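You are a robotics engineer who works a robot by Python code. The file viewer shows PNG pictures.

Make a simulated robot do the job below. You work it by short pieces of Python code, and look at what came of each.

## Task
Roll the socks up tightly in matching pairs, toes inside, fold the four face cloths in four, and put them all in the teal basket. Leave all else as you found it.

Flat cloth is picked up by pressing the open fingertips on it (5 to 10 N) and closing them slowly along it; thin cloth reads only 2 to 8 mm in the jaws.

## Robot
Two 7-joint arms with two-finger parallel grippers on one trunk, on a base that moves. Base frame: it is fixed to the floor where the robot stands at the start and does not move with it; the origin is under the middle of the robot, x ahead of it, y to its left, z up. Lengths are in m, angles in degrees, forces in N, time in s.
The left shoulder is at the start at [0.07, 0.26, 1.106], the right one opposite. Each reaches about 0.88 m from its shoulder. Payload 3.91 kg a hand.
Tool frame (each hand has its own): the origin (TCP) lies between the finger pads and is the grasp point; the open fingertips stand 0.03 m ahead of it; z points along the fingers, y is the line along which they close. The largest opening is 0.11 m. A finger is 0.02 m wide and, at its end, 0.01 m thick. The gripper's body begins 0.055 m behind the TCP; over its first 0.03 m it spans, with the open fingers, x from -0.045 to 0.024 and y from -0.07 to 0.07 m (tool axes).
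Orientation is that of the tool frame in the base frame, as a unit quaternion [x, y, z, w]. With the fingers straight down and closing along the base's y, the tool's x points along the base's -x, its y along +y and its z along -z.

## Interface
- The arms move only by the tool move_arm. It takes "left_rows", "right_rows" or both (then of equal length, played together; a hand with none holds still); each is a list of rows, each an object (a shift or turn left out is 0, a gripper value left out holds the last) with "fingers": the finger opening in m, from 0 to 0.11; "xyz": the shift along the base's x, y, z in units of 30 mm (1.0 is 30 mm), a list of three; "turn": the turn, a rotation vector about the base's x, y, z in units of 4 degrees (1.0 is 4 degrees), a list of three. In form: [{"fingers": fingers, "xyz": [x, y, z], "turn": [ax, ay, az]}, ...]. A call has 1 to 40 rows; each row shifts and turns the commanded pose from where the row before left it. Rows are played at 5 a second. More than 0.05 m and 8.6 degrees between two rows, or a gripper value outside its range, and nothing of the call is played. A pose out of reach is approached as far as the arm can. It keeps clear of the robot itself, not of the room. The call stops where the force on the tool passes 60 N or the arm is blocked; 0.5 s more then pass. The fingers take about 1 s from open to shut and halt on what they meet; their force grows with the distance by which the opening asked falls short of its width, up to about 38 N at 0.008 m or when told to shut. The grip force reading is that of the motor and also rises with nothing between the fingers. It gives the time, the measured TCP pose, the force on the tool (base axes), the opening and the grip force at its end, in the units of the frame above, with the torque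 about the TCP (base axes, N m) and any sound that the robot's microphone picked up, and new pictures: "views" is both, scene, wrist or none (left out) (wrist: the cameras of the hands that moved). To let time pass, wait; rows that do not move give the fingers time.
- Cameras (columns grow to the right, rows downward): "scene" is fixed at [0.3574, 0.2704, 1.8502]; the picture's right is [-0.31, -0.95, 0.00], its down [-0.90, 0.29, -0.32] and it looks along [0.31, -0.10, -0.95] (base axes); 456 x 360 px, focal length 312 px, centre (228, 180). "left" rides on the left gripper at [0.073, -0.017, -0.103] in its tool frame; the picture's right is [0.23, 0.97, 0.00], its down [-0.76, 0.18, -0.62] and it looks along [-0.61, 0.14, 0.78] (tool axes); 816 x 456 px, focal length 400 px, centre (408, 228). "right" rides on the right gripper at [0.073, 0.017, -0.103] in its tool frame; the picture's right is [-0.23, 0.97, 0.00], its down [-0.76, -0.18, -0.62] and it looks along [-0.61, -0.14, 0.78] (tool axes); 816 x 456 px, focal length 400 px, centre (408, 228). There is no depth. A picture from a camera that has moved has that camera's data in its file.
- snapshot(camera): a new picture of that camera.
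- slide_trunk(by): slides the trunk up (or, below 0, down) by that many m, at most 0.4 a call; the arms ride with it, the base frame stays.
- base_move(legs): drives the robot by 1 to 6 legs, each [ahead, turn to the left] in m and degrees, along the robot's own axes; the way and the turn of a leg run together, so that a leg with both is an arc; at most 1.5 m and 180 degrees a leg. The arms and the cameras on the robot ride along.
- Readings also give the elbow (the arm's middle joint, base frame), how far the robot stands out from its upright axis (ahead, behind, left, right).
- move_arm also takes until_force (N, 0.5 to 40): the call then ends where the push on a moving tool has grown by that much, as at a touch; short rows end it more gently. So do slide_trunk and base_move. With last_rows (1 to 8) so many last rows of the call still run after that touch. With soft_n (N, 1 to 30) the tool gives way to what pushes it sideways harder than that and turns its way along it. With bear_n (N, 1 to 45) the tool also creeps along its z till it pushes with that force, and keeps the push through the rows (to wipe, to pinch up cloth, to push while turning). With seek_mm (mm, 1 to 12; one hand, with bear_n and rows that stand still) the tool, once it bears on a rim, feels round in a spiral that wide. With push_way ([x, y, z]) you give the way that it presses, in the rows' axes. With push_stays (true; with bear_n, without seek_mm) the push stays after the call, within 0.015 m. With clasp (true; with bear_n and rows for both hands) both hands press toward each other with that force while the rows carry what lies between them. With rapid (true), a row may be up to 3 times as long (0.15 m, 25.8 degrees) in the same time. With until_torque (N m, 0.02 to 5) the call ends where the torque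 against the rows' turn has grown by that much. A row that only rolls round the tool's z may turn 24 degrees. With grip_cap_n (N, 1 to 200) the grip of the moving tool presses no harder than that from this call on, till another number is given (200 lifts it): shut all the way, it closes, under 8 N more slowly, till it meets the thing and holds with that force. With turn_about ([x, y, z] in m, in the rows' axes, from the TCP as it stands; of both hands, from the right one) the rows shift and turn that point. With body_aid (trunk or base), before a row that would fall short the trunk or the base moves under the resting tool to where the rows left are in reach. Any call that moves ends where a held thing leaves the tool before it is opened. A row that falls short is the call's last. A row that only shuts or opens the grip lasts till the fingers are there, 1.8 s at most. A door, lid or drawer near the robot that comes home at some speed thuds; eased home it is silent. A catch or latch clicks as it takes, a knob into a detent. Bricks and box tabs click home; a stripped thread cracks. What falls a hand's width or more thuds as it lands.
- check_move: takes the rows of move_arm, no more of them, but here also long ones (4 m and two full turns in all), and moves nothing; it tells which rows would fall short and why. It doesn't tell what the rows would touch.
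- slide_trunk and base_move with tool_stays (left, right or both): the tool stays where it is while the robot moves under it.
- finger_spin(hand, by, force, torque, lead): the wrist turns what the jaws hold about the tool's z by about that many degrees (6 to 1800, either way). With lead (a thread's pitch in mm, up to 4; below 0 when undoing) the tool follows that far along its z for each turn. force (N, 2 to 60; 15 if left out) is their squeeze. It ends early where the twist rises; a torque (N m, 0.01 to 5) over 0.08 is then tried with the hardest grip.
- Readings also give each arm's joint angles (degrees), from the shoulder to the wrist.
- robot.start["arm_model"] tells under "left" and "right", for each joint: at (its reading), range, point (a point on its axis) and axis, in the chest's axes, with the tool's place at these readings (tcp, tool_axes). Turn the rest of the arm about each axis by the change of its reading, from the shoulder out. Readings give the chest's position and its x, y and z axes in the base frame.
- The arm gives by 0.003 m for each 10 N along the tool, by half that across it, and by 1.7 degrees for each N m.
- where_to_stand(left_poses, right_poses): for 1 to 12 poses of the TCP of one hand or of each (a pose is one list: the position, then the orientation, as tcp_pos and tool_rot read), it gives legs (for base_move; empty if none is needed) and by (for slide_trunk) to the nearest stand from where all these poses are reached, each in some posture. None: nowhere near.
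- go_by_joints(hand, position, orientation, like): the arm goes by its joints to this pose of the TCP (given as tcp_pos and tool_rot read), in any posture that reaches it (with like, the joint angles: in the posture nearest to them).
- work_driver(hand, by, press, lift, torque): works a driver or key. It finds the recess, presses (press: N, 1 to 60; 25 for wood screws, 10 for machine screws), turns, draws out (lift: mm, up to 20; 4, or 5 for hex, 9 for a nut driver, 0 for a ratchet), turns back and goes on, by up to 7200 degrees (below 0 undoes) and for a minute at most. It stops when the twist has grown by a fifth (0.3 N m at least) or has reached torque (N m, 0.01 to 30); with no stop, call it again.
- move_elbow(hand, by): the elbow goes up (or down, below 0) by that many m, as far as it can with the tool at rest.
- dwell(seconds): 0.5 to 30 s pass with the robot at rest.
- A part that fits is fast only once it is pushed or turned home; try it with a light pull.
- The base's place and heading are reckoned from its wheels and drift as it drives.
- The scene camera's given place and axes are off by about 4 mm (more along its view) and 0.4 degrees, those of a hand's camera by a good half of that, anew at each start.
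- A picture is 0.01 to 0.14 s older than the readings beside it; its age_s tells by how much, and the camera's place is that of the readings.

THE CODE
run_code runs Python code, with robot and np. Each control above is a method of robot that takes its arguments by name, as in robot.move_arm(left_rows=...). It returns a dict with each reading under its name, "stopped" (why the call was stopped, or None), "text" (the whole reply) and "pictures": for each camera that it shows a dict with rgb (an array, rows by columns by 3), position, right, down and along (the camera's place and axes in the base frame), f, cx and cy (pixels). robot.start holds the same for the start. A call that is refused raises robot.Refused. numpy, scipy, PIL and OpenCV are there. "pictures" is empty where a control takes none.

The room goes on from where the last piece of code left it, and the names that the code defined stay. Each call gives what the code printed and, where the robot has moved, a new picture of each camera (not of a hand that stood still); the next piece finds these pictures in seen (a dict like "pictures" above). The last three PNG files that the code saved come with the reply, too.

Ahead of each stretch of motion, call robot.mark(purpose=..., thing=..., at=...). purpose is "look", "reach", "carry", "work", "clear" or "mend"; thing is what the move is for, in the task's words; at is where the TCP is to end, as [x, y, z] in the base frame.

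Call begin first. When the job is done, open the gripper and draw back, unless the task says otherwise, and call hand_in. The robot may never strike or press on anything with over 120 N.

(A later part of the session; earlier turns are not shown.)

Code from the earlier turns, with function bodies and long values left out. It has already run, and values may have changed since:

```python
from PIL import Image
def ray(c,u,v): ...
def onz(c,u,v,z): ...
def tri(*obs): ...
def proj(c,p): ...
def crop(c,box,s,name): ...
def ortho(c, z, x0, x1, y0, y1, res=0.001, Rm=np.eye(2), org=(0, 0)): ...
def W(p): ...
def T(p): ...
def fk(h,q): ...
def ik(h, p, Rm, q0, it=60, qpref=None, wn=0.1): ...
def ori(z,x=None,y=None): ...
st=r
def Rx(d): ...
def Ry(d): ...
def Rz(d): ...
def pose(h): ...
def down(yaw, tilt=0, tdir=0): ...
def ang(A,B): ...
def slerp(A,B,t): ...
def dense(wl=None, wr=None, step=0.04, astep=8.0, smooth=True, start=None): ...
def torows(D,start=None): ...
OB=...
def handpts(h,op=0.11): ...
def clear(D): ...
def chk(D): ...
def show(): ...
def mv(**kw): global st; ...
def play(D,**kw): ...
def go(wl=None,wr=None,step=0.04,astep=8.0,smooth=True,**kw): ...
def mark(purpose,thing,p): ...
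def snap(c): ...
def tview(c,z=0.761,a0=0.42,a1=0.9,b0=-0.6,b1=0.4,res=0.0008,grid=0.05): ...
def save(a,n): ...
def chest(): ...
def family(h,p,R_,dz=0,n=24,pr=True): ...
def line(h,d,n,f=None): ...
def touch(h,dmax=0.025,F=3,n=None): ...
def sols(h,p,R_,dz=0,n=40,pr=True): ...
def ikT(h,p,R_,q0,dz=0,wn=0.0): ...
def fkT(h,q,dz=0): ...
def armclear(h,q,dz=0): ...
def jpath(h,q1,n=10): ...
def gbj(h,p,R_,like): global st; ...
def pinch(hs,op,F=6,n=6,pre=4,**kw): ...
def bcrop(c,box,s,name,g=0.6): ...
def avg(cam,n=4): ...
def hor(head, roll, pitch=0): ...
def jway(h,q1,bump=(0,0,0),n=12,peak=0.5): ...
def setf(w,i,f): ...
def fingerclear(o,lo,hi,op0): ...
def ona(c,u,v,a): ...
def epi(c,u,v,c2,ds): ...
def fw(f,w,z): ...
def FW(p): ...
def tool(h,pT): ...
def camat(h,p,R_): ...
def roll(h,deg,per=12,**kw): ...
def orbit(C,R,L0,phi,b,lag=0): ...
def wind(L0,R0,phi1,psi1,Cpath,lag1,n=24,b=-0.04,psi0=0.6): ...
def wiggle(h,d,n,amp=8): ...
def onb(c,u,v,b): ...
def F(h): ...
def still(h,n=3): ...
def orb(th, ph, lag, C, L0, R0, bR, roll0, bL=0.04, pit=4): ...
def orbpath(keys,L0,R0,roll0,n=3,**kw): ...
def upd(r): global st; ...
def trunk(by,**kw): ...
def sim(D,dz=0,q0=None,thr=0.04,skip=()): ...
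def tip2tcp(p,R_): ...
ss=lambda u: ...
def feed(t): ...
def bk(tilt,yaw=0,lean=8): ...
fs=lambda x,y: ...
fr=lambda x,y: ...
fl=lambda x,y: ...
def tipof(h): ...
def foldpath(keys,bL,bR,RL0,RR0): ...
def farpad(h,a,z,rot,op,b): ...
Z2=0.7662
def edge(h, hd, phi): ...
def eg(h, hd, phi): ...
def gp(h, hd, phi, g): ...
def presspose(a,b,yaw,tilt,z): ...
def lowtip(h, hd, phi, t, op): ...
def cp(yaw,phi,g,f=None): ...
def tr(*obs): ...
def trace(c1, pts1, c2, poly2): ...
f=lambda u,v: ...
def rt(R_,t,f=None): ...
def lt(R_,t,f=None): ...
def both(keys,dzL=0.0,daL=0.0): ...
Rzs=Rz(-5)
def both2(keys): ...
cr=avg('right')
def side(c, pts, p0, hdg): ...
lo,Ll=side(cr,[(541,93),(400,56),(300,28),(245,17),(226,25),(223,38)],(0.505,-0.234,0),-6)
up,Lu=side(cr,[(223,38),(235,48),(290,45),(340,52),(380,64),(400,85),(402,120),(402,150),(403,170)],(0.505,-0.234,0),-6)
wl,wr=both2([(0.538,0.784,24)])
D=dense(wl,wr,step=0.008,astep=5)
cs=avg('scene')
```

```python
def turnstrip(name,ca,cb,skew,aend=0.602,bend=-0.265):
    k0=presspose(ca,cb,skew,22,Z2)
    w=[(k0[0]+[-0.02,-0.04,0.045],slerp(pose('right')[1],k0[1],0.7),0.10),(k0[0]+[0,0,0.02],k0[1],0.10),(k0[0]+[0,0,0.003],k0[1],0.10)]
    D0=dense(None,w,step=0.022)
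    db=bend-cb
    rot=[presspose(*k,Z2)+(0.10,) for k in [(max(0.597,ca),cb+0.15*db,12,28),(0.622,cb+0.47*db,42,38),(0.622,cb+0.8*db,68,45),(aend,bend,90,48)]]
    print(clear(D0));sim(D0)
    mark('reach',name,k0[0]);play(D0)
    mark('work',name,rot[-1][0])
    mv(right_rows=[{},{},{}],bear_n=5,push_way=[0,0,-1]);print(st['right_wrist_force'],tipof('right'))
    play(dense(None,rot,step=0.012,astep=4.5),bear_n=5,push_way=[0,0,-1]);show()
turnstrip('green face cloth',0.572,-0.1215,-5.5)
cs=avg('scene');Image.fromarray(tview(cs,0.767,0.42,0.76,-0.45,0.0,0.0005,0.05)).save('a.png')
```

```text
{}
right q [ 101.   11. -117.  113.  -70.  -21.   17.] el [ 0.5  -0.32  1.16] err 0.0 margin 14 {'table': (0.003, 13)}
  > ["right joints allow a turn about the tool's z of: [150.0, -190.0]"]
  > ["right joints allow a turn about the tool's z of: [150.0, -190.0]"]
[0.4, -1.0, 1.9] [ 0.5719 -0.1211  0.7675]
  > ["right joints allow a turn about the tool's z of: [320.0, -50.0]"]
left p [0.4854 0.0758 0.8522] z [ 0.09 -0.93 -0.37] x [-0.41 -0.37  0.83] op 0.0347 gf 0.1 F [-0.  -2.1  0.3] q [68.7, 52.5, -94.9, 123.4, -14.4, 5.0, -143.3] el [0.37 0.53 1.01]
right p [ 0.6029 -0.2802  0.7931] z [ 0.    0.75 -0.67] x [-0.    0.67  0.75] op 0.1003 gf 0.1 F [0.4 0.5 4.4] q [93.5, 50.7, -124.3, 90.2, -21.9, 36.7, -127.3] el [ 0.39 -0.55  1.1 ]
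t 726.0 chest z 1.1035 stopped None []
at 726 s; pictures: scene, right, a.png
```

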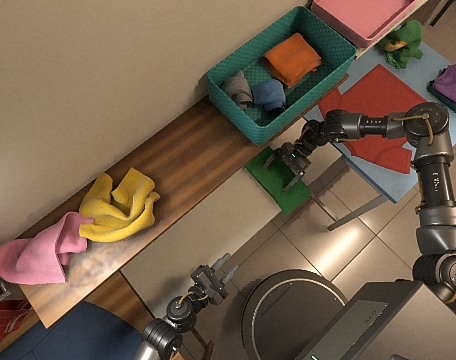

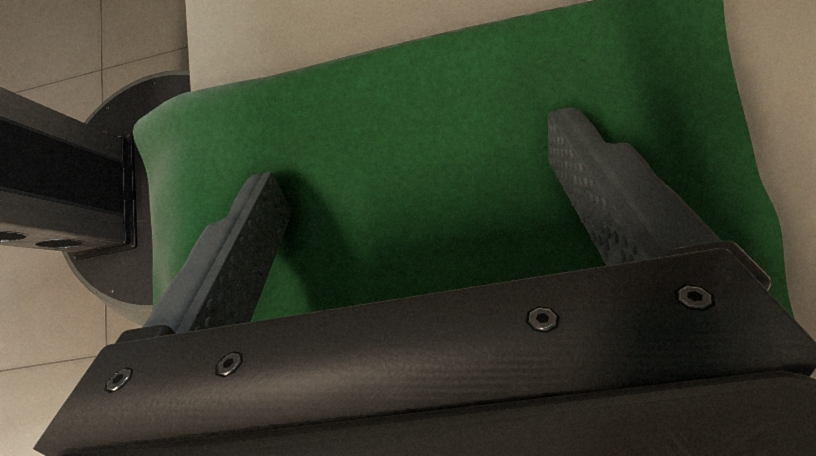

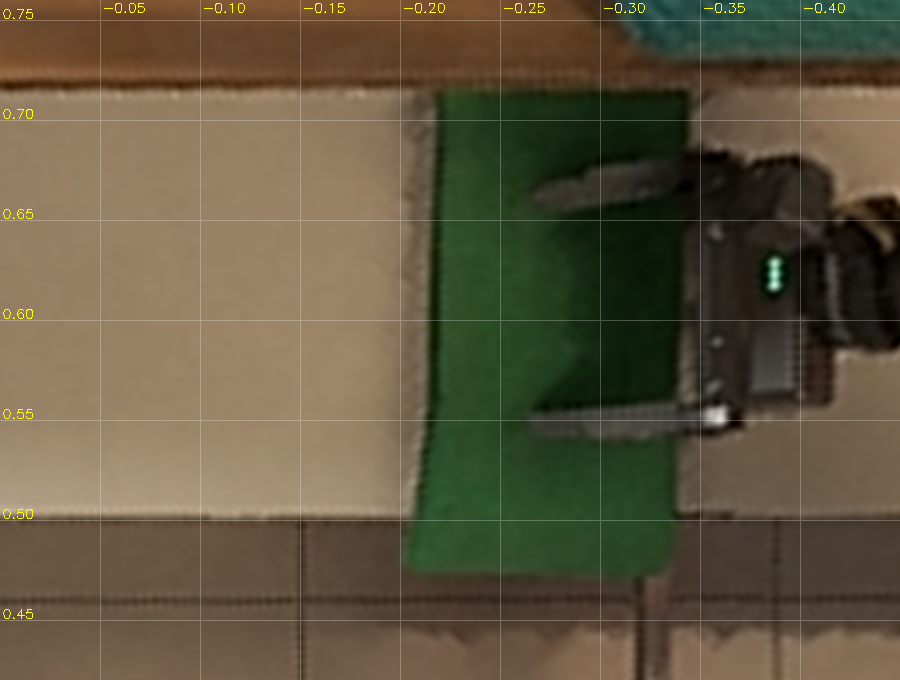

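```python
def toend(name,B,yaw=0,gz=0.7555,ga=0.4815):
    p,R_=pose('right');Rg=Rz(yaw)@eg('right',50,-6);g=np.array([ga,B,gz]);pg=g-0.018*Rg[:,2]
    w=[(p+[0,0,0.03],R_,0.10),((0.50,B-0.045,0.845),slerp(R_,Rg,0.4),0.06),(pg-0.045*Rg[:,2]+[0,0,0.025],slerp(R_,Rg,0.85),0.06),(pg-0.03*Rg[:,2],Rg,0.06)]
    D=dense(None,w,step=0.025);print(clear(D));sim(D);return D,pg,Rg
B=-0.268
D,pg,Rg=toend('green face cloth',B,-2)
```

```text
{('right', 'table'): (0.007, 10), ('right', 'blue'): (-0.007, 12)}
right q [  35.   66. -112.  108.   57.   24.  -43.] el [ 0.22 -0.61  0.95] err 0.0 margin 23 {'table': (0.007, 10), 'blue': (-0.007, 12)}
at 726 s; pictures: none, as the robot has not moved
```

```python
def toend(name,B,yaw=0,gz=0.7555,ga=0.4815):
    p,R_=pose('right');Rg=Rz(yaw)@eg('right',50,-6);Rp=Rz(yaw)@eg('right',50,8);g=np.array([ga,B,gz]);pg=g-0.018*Rg[:,2];pp=g+[0,0,0.003]-0.018*Rp[:,2]
    w=[(p+[0,0,0.03],R_,0.10),((0.495,B-0.045,0.85),slerp(R_,Rp,0.35),0.06),(pp-0.05*Rp[:,2]+[0,0,0.025],slerp(R_,Rp,0.85),0.06),(pp-0.032*Rp[:,2],Rp,0.06)]
    D=dense(None,w,step=0.025);c=clear(D);print(c);sim(D)
    if min([v[0] for v in c.values()]+[1])<0.008:return None,None
    mark('reach',name,pg);play(D);show();return pg,Rg
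pg,Rg=toend('green face cloth',B,-2)
cr=avg('right');bcrop(cr,(250,0,600,300),2.6,'r.png',0.55)
```

```text
{('right', 'table'): (0.022, 10), ('right', 'blue'): (0.011, 14)}
right q [  46.   71. -120.  116.   48.   16.  -35.] el [ 0.22 -0.62  0.99] err 0.0 margin 23 {'table': (0.022, 10), 'blue': (0.01, 14)}
  > ["right joints allow a turn about the tool's z of: [200.0, -140.0]"]
left p [0.4856 0.0755 0.8522] z [ 0.09 -0.93 -0.37] x [-0.41 -0.37  0.83] op 0.0347 gf 0.0 F [-0.5 -1.9  0.9] q [68.7, 52.5, -94.9, 123.5, -14.4, 5.0, -143.2] el [0.37 0.53 1.01]
right p [ 0.4479 -0.306   0.7604] z [ 0.66  0.75 -0.08] x [ 0.74 -0.66 -0.11] op 0.0605 gf 0.1 F [ 0.2 -0.8 -0.9] q [45.0, 71.2, -119.0, 115.4, 48.3, 17.0, -34.9] el [ 0.22 -0.62  0.99]
t 729.8 chest z 1.103 stopped None []
at 730 s; pictures: scene, right, r.png
```

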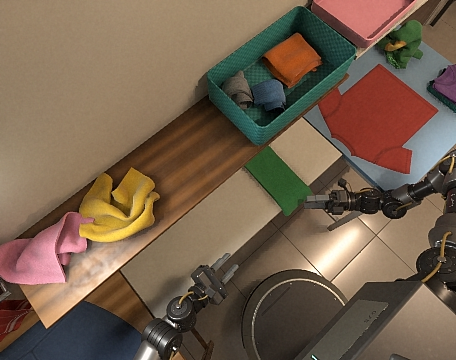

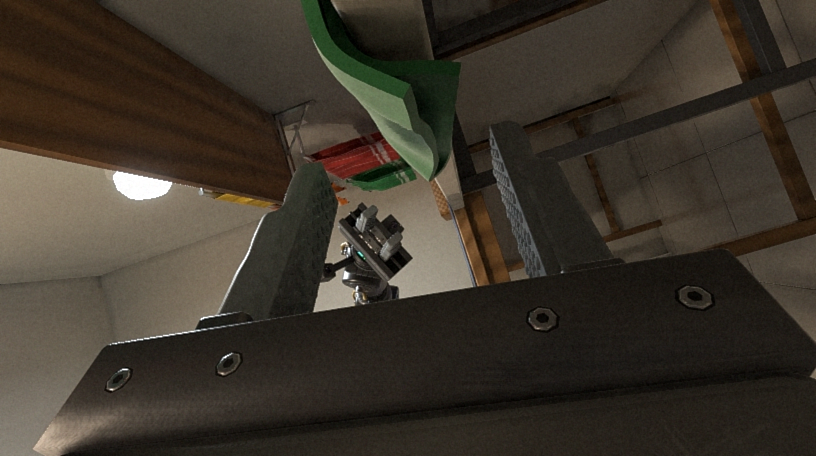

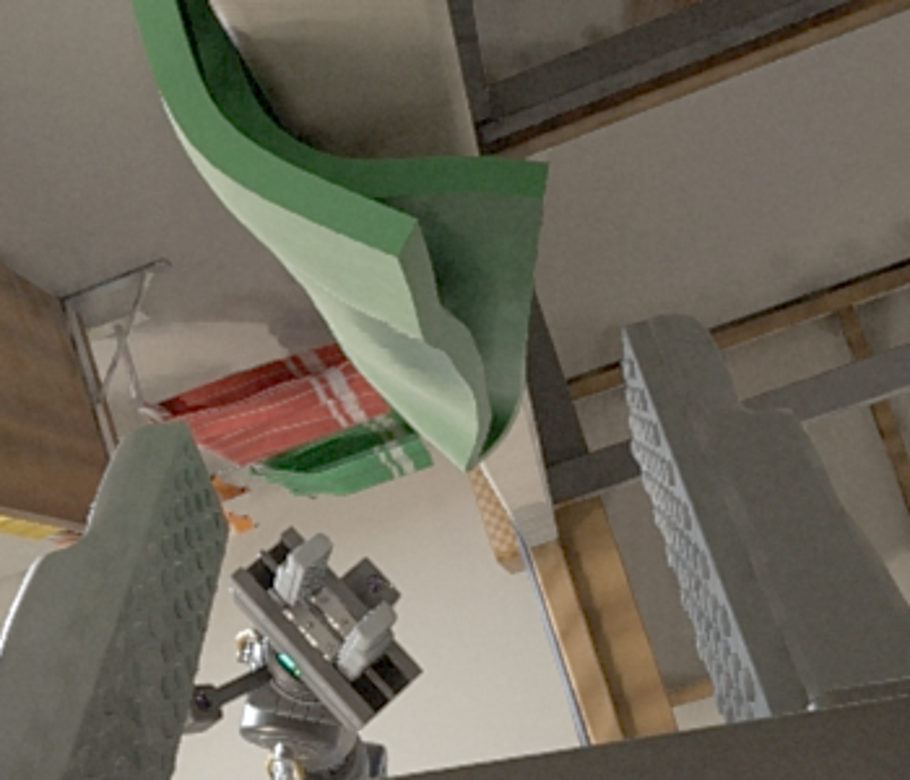

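```python
for uv,b in [((407,92),-0.335),((460,65),-0.318),((430,140),-0.265),((454,125),-0.265),((431,180),-0.205),((345,25),-0.318),((420,62),-0.318)]:print(uv,onb(cr,*uv,b).round(4))
```

```text
(407, 92) [ 0.4715 -0.335   0.7485]
(460, 65) [ 0.4806 -0.318   0.7324]
(430, 140) [ 0.478  -0.265   0.7483]
(454, 125) [ 0.4806 -0.265   0.7369]
(431, 180) [ 0.4729 -0.205   0.7562]
(345, 25) [ 0.5053 -0.318   0.7607]
(420, 62) [ 0.4858 -0.318   0.7429]
at 730 s; pictures: none, as the robot has not moved
```

```python
pg2=pg+[0.001,0,-0.002]
D=dense(None,[(pg2,Rg,0.06)],step=0.012,astep=5);print(clear(D));play(D)
mark('work','green face cloth',pg2)
mv(right_rows=line('right',(-0.006,0,0.002),4,0.0)+[{},{}]);show()
cr=avg('right');bcrop(cr,(250,0,600,300),2.6,'r.png',0.55)
```

```text
{('right', 'blue'): (0.029, 0), ('right', 'table'): (0.023, 2)}
  > ["right joints allow a turn about the tool's z of: [220.0, -130.0]", 'the right forearm leant on something, up to 42 N']
  > ["right joints allow a turn about the tool's z of: [220.0, -130.0]"]
left p [0.4856 0.0756 0.8521] z [ 0.09 -0.93 -0.37] x [-0.41 -0.37  0.83] op 0.0347 gf 0.0 F [-0.2 -1.8  0.4] q [68.7, 52.5, -94.9, 123.4, -14.4, 5.0, -143.2] el [0.37 0.53 1.01]
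right p [ 0.4643 -0.2812  0.7542] z [0.67 0.74 0.06] x [ 0.73 -0.67  0.08] op 0.0048 gf 38.2 F [ 0.9 -0.3 -0.8] q [39.9, 63.2, -116.0, 109.0, 57.8, 20.0, -44.2] el [ 0.24 -0.6   0.94]
t 732.3 chest z 1.103 stopped None []
at 732 s; pictures: scene, right, r.png
```

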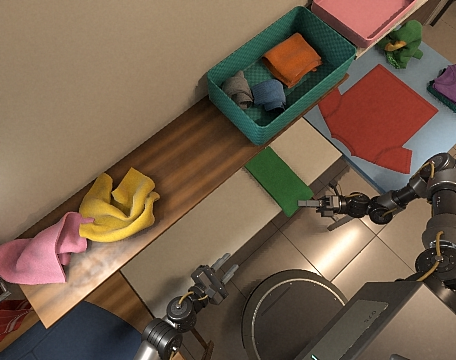

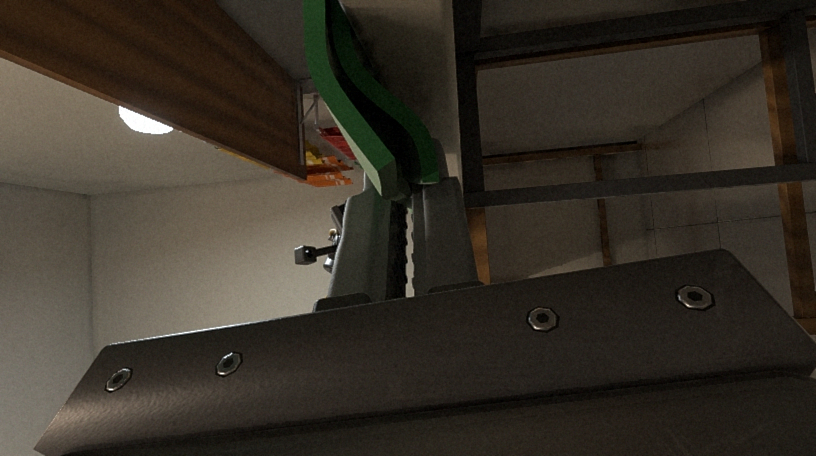

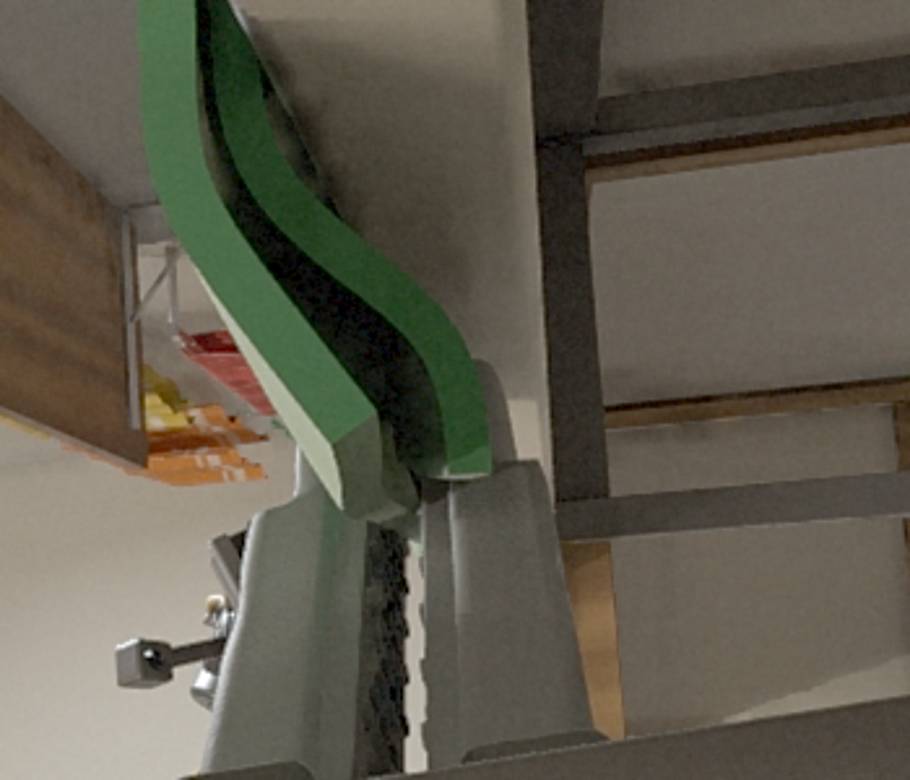

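```python
def armclear(h,q,dz=0):
    p,R_,pts=fkT(h,q,dz);X=[]
    for t in np.linspace(0,1,9):X.append(np.r_[pts[3]*(1-t)+pts[4]*t,0.078 if t<0.3 else 0.06])
    for t in np.linspace(0,1,3):X.append(np.r_[pts[4]*(1-t)+pts[5]*t,0.06])
    for t in np.linspace(0,1,4):X.append(np.r_[pts[2]*(1-t)+pts[3]*t,0.075])
    hp=handpts(h);X=np.r_[np.array(X),np.c_[hp[:,:3]@R_.T+p,hp[:,3]],[np.r_[p+0.03*R_[:,2],0.01]]]
    return {n:round(float((np.linalg.norm(np.maximum(0,np.maximum(lo-X[:,:3],X[:,:3]-hi)),axis=1)-X[:,3]).min()),3) for n,(lo,hi) in OB.items()}
for q in ([45.0,71.2,-119.0,115.4,48.3,17.0,-34.9],[42,67,-117.5,112,54,19,-40],st['right_joint angles'],[35.0,62.4,-108.4,107.8,55.4,21.4,-45.9],[6.2,67.9,-75.9,114.1,42.8,22.9,-49.5]):
    print([x.round(3) for x in fkT('right',np.array(q))[2][3:6]],armclear('right',np.array(q))['blue'])
cs=avg('scene');Image.fromarray(tview(cs,0.758,0.15,0.75,-0.95,-0.3,0.0008,0.05)).save('a.png')
```

```text
[array([ 0.224, -0.622,  0.988]), array([ 0.261, -0.491,  0.797]), array([ 0.322, -0.448,  0.776])] -0.005
[array([ 0.235, -0.61 ,  0.965]), array([ 0.266, -0.478,  0.774]), array([ 0.329, -0.436,  0.758])] -0.006
[array([ 0.245, -0.597,  0.944]), array([ 0.272, -0.463,  0.754]), array([ 0.337, -0.422,  0.742])] -0.006
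[array([ 0.237, -0.594,  0.932]), array([ 0.278, -0.456,  0.748]), array([ 0.344, -0.416,  0.736])] -0.007
[array([ 0.156, -0.612,  0.934]), array([ 0.229, -0.468,  0.765]), array([ 0.295, -0.432,  0.746])] -0.004
at 732 s; pictures: a.png
```

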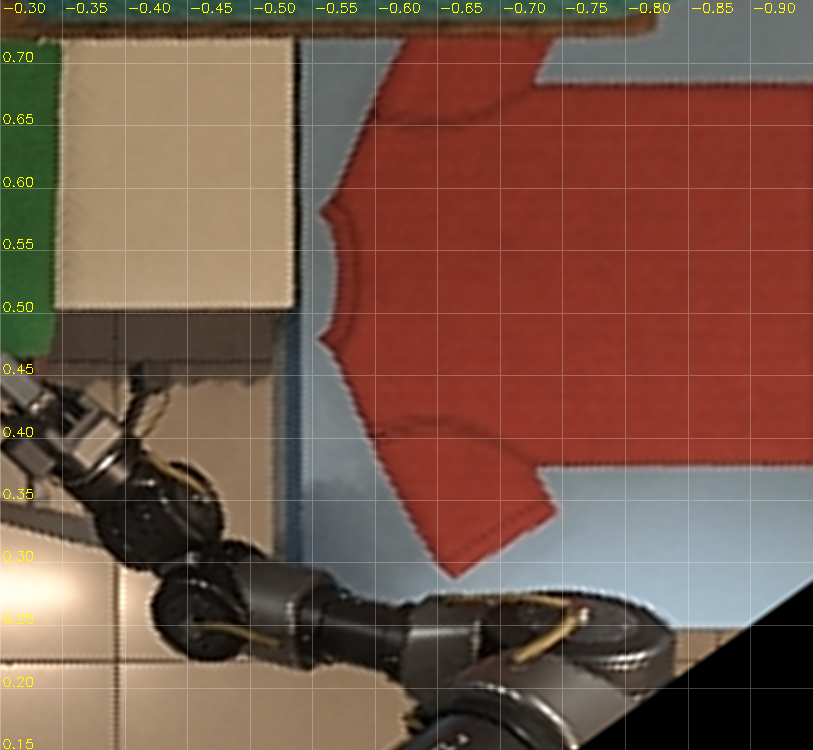

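```python
OB['blue']=([0.245,-1.5,0.7],[0.86,-0.535,0.76])
HD=50;B=-0.255
w=[gp('right',HD,ph,(a,b_,z)) for ph,a,b_,z in [(6,0.476,-0.258,0.775),(30,0.47,B,0.84),(55,0.456,B,0.925),(75,0.435,-0.262,0.99),(85,0.415,-0.265,1.005)]]
D=dense(None,w,step=0.02,astep=6);print(clear(D));sim(D)
```

```text
{('right', 'table'): (0.028, 1)}
right q [108.  82. -88. 138. -49.  34.  76.] el [ 0.21 -0.64  1.13] err 0.0 margin 3 {'table': (0.011, 0), 'blue': (0.008, 0)}
at 732 s; pictures: none, as the robot has not moved
```

```python
mark('work','green face cloth',w[-1][0])
play(D);show()
cs=snap('scene');bcrop(cs,(270,170,350,240),11,'s.png',0.7)
w=[gp('right',HD,ph,(a,b_,z)) for ph,a,b_,z in [(85,0.465,-0.25,0.92),(85,0.53,-0.24,0.862),(80,0.60,-0.24,0.84),(70,0.675,-0.24,0.832)]]
D=dense(None,w,step=0.016,astep=6);print(clear(D));sim(D)
```

```text
> ["right joints allow a turn about the tool's z of: [90.0, -240.0]"]
left p [0.4856 0.0756 0.8522] z [ 0.09 -0.93 -0.37] x [-0.41 -0.37  0.83] op 0.0347 gf 0.0 F [-0.5 -1.5  0.4] q [68.7, 52.5, -94.9, 123.5, -14.4, 5.0, -143.2] el [0.37 0.53 1.01]
right p [ 0.4144 -0.2784  1.017 ] z [ 0.06  0.77 -0.64] x [ 0.07 -0.64 -0.76] op 0.0048 gf 38.1 F [ 0.3 -0.9 -0.2] q [109.6, 81.7, -89.8, 137.8, -48.8, 33.8, 76.1] el [ 0.21 -0.64  1.13]
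t 736.0 chest z 1.103 stopped None []
{}
right q [  86.   51. -103.   88.  -28.   27.   39.] el [ 0.39 -0.55  1.08] err 0.0 margin 7 {'shelf': (0.024, 20)}
at 736 s; pictures: scene, right, s.png
```

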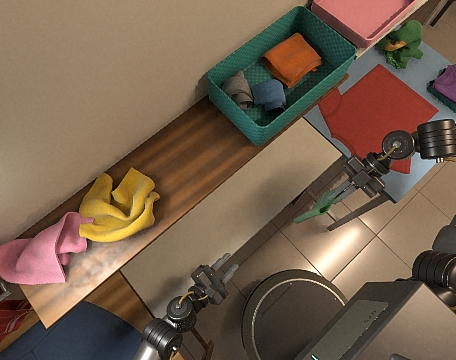

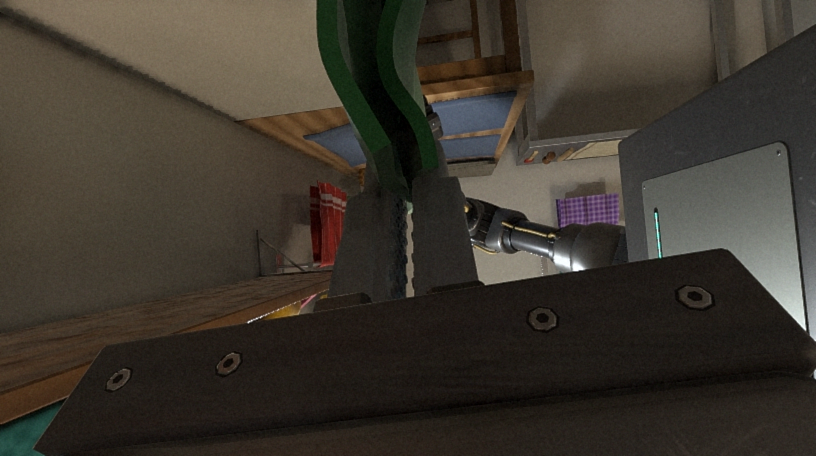

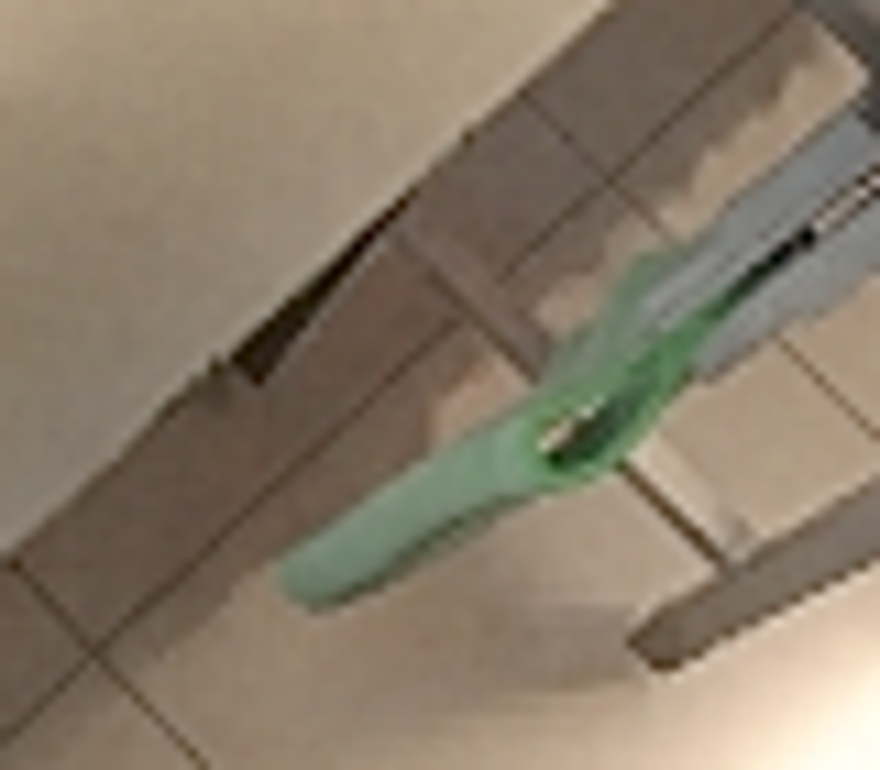

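```python
B=-0.24
w=[gp('right',HD,ph,(a,b_,z)) for ph,a,b_,z in [(85,0.46,B,0.92),(85,0.53,B,0.862),(78,0.60,B,0.84),(66,0.68,B,0.832)]]
D=dense(None,w,step=0.016,astep=6);print(clear(D));sim(D)
play(D);show()
cs=avg('scene');Image.fromarray(tview(cs,0.767,0.42,0.76,-0.45,0.0,0.0005,0.05)).save('a.png')
```

```text
{}
right q [  85.   51. -102.   89.  -26.   25.   36.] el [ 0.39 -0.55  1.07] err 0.0 margin 7 {'shelf': (0.031, 21)}
  > ["right joints allow a turn about the tool's z of: [150.0, -220.0]"]
left p [0.4855 0.0755 0.8522] z [ 0.09 -0.93 -0.37] x [-0.41 -0.37  0.83] op 0.0347 gf 0.1 F [-0.5 -1.7  0.8] q [68.6, 52.5, -95.0, 123.3, -14.3, 5.0, -143.4] el [0.37 0.53 1.01]
right p [ 0.6749 -0.2538  0.8429] z [ 0.26  0.77 -0.59] x [ 0.31 -0.64 -0.7 ] op 0.0048 gf 37.8 F [-0.1 -0.7 -0.5] q [84.3, 51.4, -101.3, 88.5, -26.8, 25.0, 35.6] el [ 0.39 -0.55  1.07]
t 743.7 chest z 1.1046 stopped None []
at 744 s; pictures: scene, right, a.png
```

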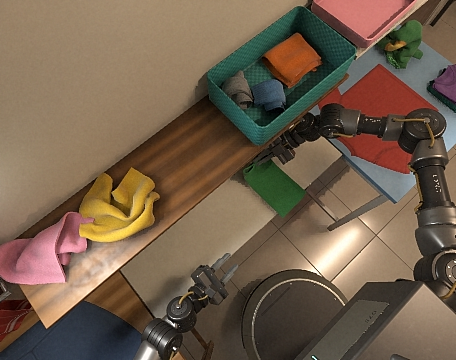

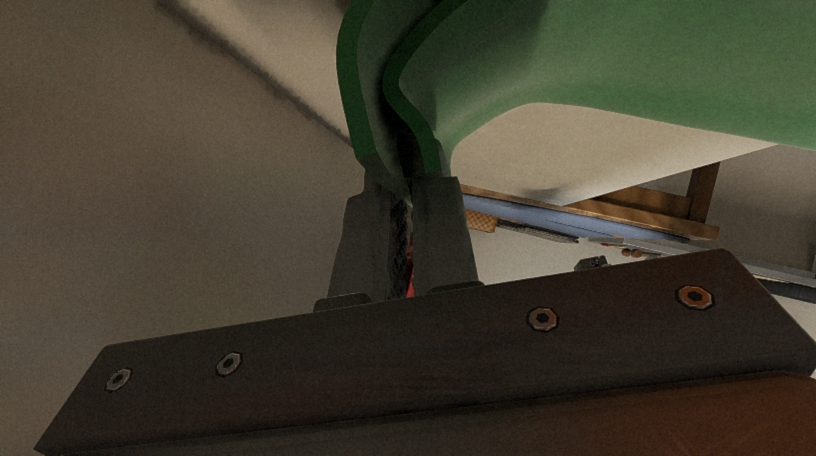

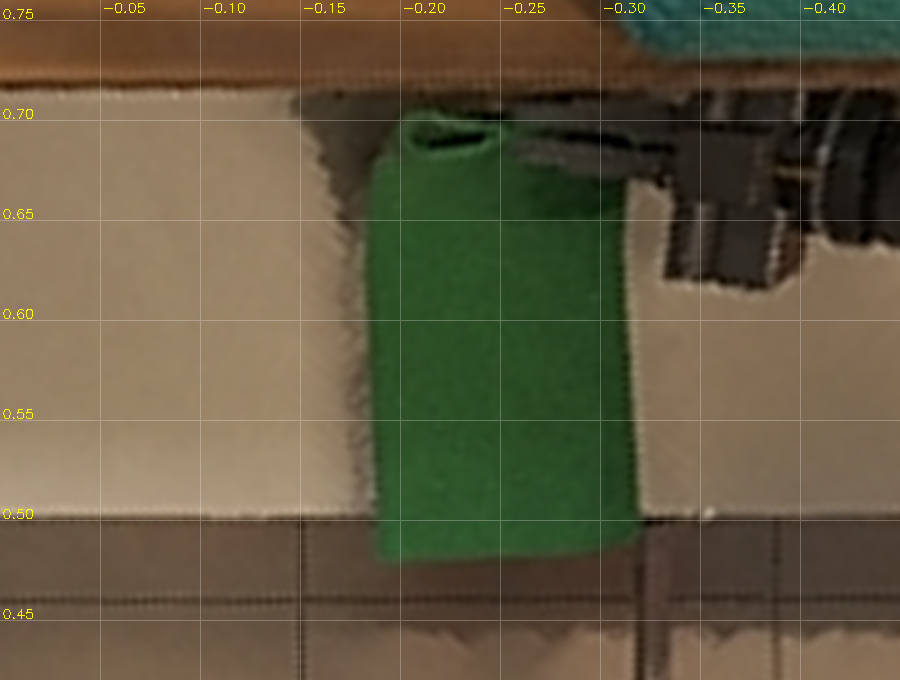

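```python
def gq(ph,a,b_,z,yaw=0):
    R_=Rz(yaw)@eg('right',HD,ph);return (np.array([a,b_,z])-0.018*R_[:,2],R_)
w1=[gq(62,0.705,B,0.83)]
w2=[gq(*k) for k in [(62,0.682,B,0.852,0),(70,0.637,B-0.002,0.871,1),(70,0.592,B-0.004,0.861,2),(62,0.557,B-0.006,0.828,2),(55,0.54,B-0.008,0.797,2)]]
D1=dense(None,w1,step=0.01);D2=dense(None,w2,step=0.014,astep=6,start={'right':w1[0]});D={'right':D1['right']+D2['right']};print(clear(D));sim(D)
mark('work','green face cloth',w2[-1][0])
play(D);show()
cs=avg('scene');Image.fromarray(tview(cs,0.767,0.42,0.76,-0.45,0.0,0.0005,0.05)).save('a.png')
```

```text
{('right', 'table'): (0.021, 18)}
right q [  74.   69. -105.  117.  -13.    7.   21.] el [ 0.29 -0.61  1.05] err 0.0 margin 27 {'shelf': (0.022, 6), 'table': (0.021, 18)}
  > ["right joints allow a turn about the tool's z of: [150.0, -190.0]"]
left p [0.4856 0.0754 0.8522] z [ 0.09 -0.93 -0.37] x [-0.41 -0.37  0.83] op 0.0347 gf 0.1 F [-0.6 -1.8  0.2] q [68.8, 52.5, -94.8, 123.5, -14.5, 5.0, -143.1] el [0.37 0.53 1.01]
right p [ 0.5341 -0.2623  0.8056] z [ 0.34  0.78 -0.52] x [ 0.46 -0.62 -0.63] op 0.0048 gf 38.1 F [ 0.3 -0.8 -0.2] q [73.7, 68.9, -103.9, 116.8, -12.9, 8.1, 21.0] el [ 0.29 -0.61  1.05]
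t 748.0 chest z 1.1021 stopped None []
at 748 s; pictures: scene, right, a.png
```

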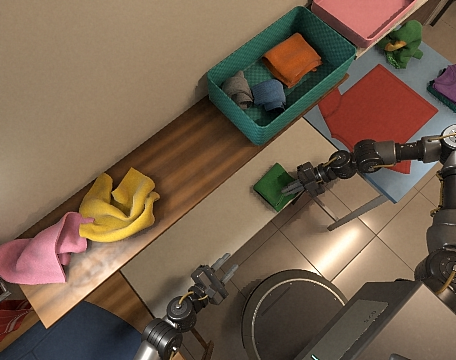

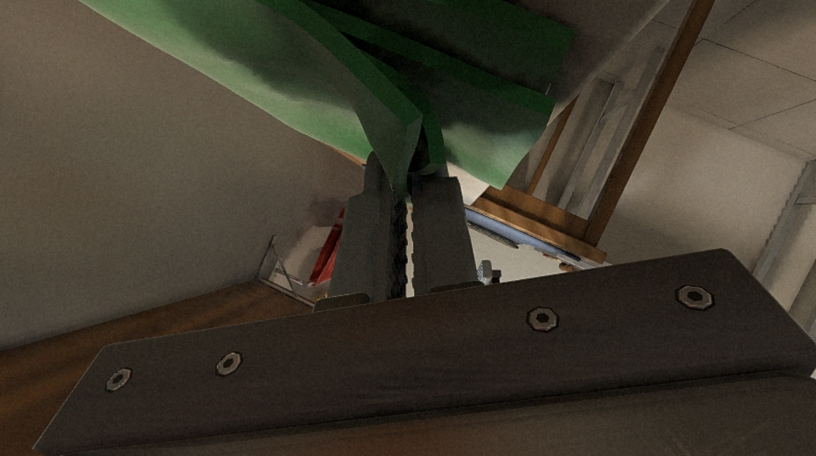

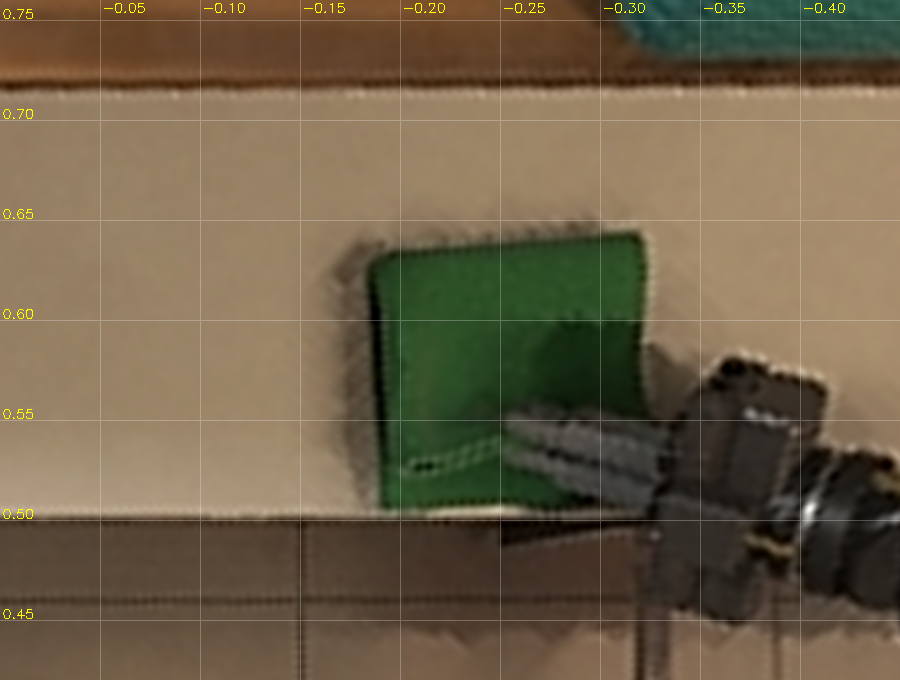

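```python
def uptip(phi,t,op,yaw=0):
    R_=Rz(yaw)@eg('right',HD,phi);u=Rz(yaw)@Ry(phi)@np.array([0,0,1.]);return (np.array(t,float)-u*op/2-0.03*R_[:,2],R_,op)
Bq=B-0.009
w=[gq(55,0.518,Bq,0.791,2)];go(None,w,step=0.007)
w=[uptip(68,(0.536,Bq+0.008,0.792),0.03,2),uptip(88,(0.553,Bq+0.004,0.790),0.06,2),uptip(100,(0.557,Bq+0.002,0.785),0.06,2)]
D=dense(None,w,step=0.012,astep=6);print(clear(D));sim(D)
mark('clear','green face cloth',w[-1][0])
play(D);show()
cs=avg('scene');Image.fromarray(tview(cs,0.770,0.42,0.70,-0.42,-0.1,0.0004,0.05)).save('a.png')
```

```text
> ["right joints allow a turn about the tool's z of: [150.0, -190.0]"]
{('right', 'table'): (0.019, 0)}
right q [  85.   58. -106.  100.  -40.   36.   53.] el [ 0.36 -0.58  1.08] err 0.0 margin 25 {'table': (0.016, 0)}
  > ["right joints allow a turn about the tool's z of: [120.0, -230.0]"]
left p [0.486  0.0758 0.8518] z [ 0.09 -0.93 -0.37] x [-0.41 -0.37  0.83] op 0.0347 gf 0.0 F [-0.4 -1.8  0.4] q [68.8, 52.5, -94.9, 123.5, -14.5, 4.9, -143.2] el [0.37 0.53 1.01]
right p [ 0.5327 -0.2703  0.8096] z [-0.14  0.76 -0.64] x [-0.1  -0.65 -0.75] op 0.0598 gf 0.0 F [-0.1 -0.8  0.3] q [85.2, 57.5, -105.5, 100.1, -41.4, 36.2, 52.6] el [ 0.36 -0.58  1.08]
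t 751.2 chest z 1.1027 stopped None []
at 751 s; pictures: scene, right, a.png
```

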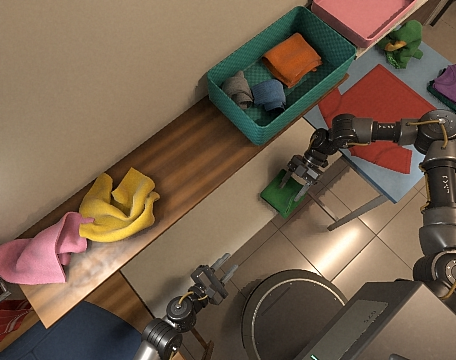

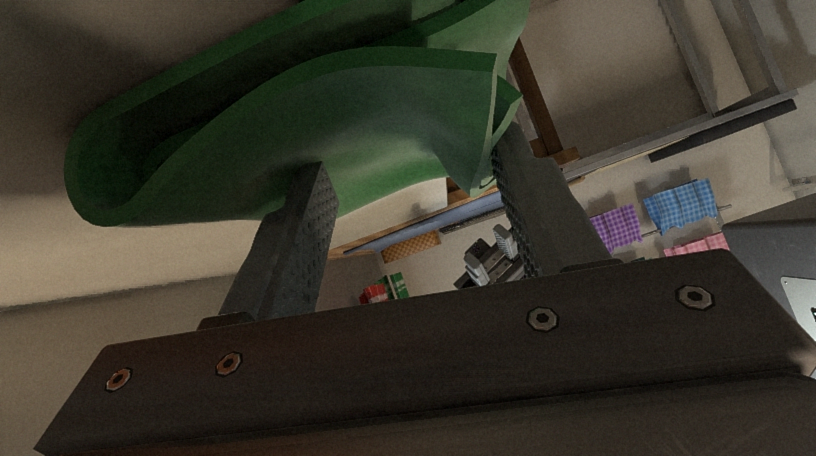

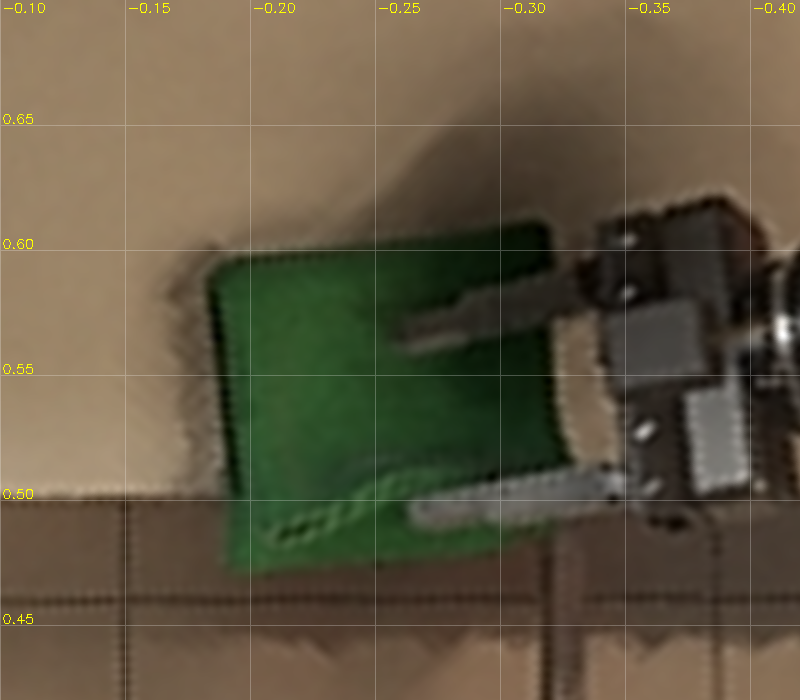

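```python
r=touch('right',0.012,F=2);print(r['stopped'])
p,R_=pose('right');u=Rz(2)@Ry(100)@np.array([0,0,1.]);t=p+0.03*R_[:,2]+u*0.03;print(t)
w=[uptip(108,t+[0,0,0.0003],0.09,2)];D=dense(None,w,step=0.006,astep=3)
for i,x in enumerate(D['right']):x[2]=0.06+0.03*(i+1)/len(D['right'])
print(clear(D));play(D);show()
cs=avg('scene');Image.fromarray(tview(cs,0.770,0.42,0.70,-0.42,-0.1,0.0004,0.05)).save('a.png')
```

```text
> ["right joints allow a turn about the tool's z of: [120.0, -230.0]", "stopped in row 4 (right hand): the force on the tool changed by as much as was asked; the commanded pose now lies on the row's line, as far along as the tool got"]
stopped in row 4 (right hand): the force on the tool changed by as much as was asked; the commanded pose now lies on the row's line, as far along as the tool got
[ 0.5578 -0.2465  0.7813]
{}
  > ["right joints allow a turn about the tool's z of: [120.0, -240.0]"]
left p [0.4856 0.0756 0.8522] z [ 0.09 -0.93 -0.37] x [-0.41 -0.37  0.83] op 0.0347 gf 0.0 F [-0.3 -1.9  0.3] q [68.8, 52.5, -94.9, 123.5, -14.5, 5.0, -143.2] el [0.37 0.53 1.01]
right p [ 0.5217 -0.2715  0.8144] z [-0.22  0.76 -0.61] x [-0.22 -0.65 -0.73] op 0.0898 gf 0.0 F [ 0.8 -0.6  1.6] q [85.3, 56.6, -105.1, 98.5, -45.0, 41.2, 57.1] el [ 0.36 -0.57  1.08]
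t 753.7 chest z 1.1027 stopped None []
at 754 s; pictures: scene, right, a.png
```

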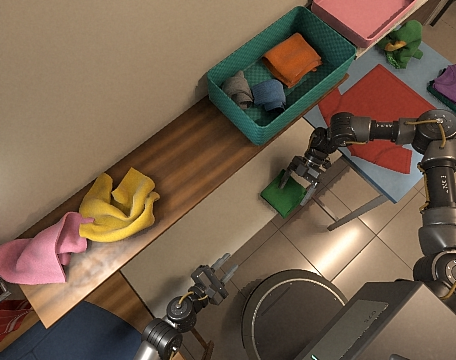

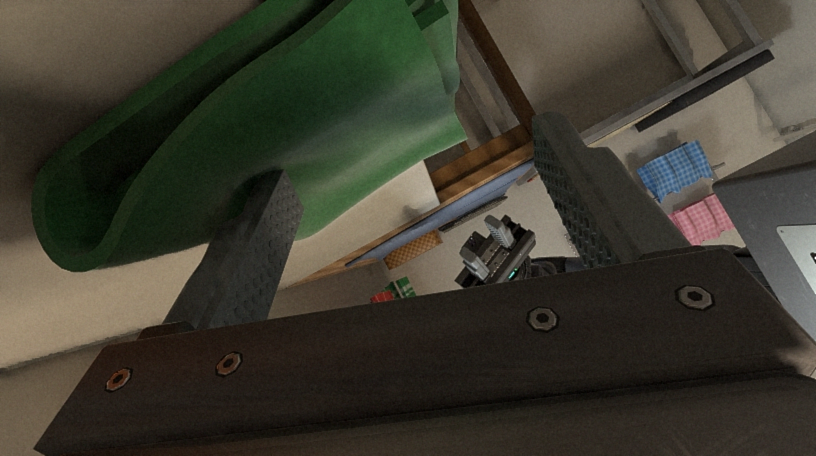

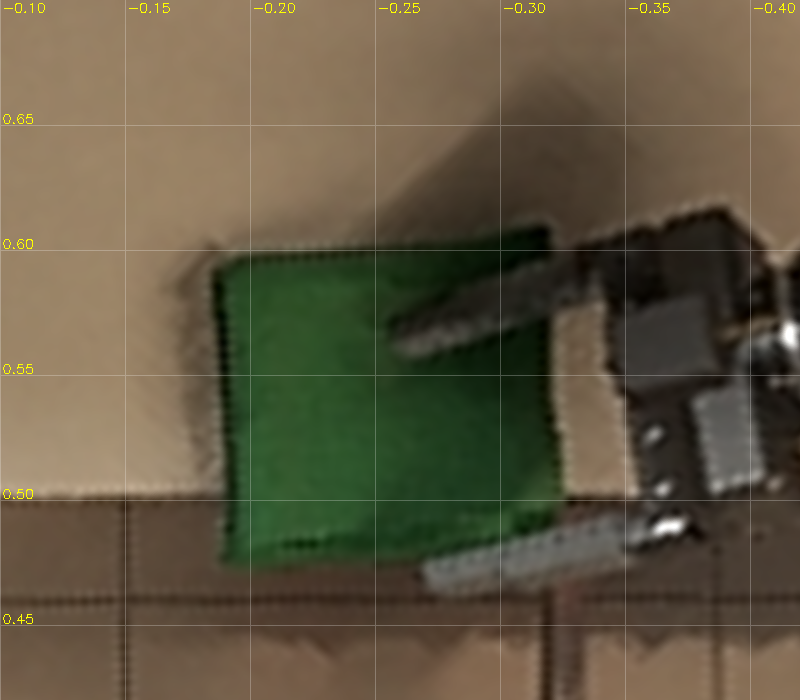

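```python
mv(right_rows=line('right',(-0.005,0,0),2),bear_n=3,push_way=[0,0,-1])
def standoff(name,b,yaw,gz=0.760):
    Rk=Rz(yaw)@eg('right',0,-3);gk=np.array([0.4835,b,gz]);pk=gk-0.018*Rk[:,2];p,R_=pose('right')
    w=[(p+[0,0,0.025],R_,None),((0.455,b-0.015,0.835),eg('right',46,50),0.07),((0.428,b-0.015,0.785),eg('right',28,10),0.07),(pk-0.045*Rk[:,2],Rk,0.07)]
    D=dense(None,w,step=0.02,astep=7.5);c=clear(D);print(c);sim(D);return D,pk,Rk
D,pk,Rk=standoff('green face cloth',-0.255,5)
```

```text
> ["right joints allow a turn about the tool's z of: [120.0, -240.0]"]
{}
right q [  2.  43. -87. 125.  83.  -0. -81.] el [ 0.14 -0.51  0.81] err 0.0 margin 0 {'blue': (0.021, 17)}
at 754 s; pictures: scene, right
```

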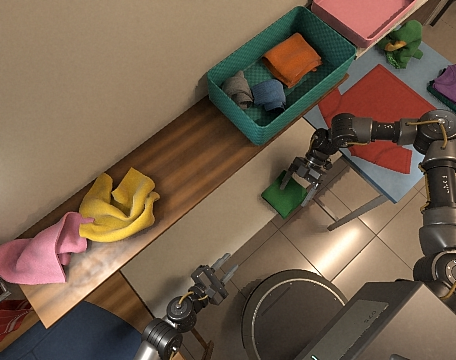

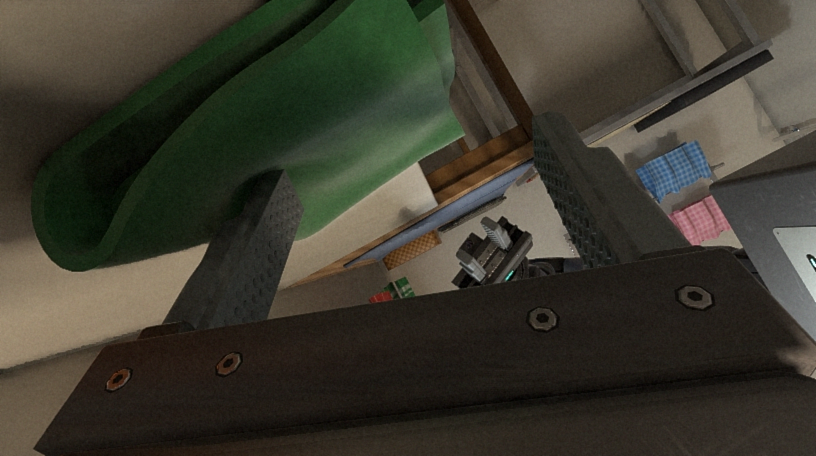

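```python
def standoff(name,b,yaw,gz=0.760):
    Rk=Rz(yaw)@eg('right',0,-3);gk=np.array([0.4835,b,gz]);pk=gk-0.018*Rk[:,2];p,R_=pose('right')
    w=[(p+[0,0,0.025],R_,None),((0.455,b-0.01,0.83),eg('right',42,50),0.07),((0.428,b-0.002,0.785),eg('right',22,14),0.07),((0.422,b-0.002,0.765),eg('right',10,4),0.07),(pk-0.045*Rk[:,2],Rk,0.07)]
    D=dense(None,w,step=0.02,astep=7.5);c=clear(D);print(c);sim(D);return D,pk,Rk
D,pk,Rk=standoff('green face cloth',-0.255,5);chk(D)
```

```text
{}
right q [  3.  43. -88. 125.  84.  -0. -81.] el [ 0.15 -0.51  0.81] err 0.0 margin 0 {'blue': (0.022, 16)}
rows 18 clear {} | every row is in reach
at 754 s; pictures: scene
```

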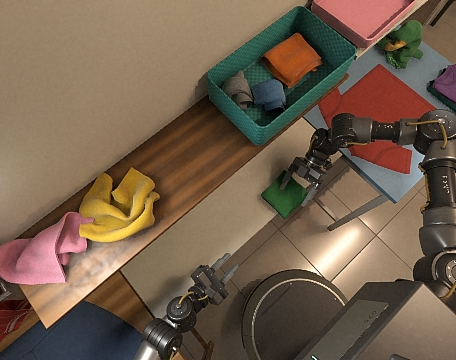

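```python
mark('reach','green face cloth',pk)
play(D);show()
cs=avg('scene');Image.fromarray(tview(cs,0.770,0.42,0.70,-0.42,-0.1,0.0004,0.05)).save('a.png')
cr=avg('right');bcrop(cr,(250,0,650,300),2.4,'r.png',0.55)
print(armclear('right',np.array(st['right_joint angles']))['blue'])
```

```text
> ["right joints allow a turn about the tool's z of: [250.0, -90.0]"]
left p [0.4855 0.0757 0.8521] z [ 0.09 -0.93 -0.37] x [-0.41 -0.37  0.83] op 0.0347 gf 0.0 F [-0.3 -1.9  0.9] q [68.7, 52.5, -94.9, 123.5, -14.5, 5.0, -143.2] el [0.37 0.53 1.01]
right p [ 0.4202 -0.2613  0.756 ] z [0.99 0.09 0.05] x [ 0.09 -1.    0.  ] op 0.07 gf 0.1 F [ 0.7  0.2 -0.9] q [1.7, 43.3, -86.6, 124.7, 82.6, 0.3, -81.2] el [ 0.14 -0.51  0.81]
t 758.4 chest z 1.1028 stopped None []
0.039
at 758 s; pictures: scene, right, a.png, r.png
```

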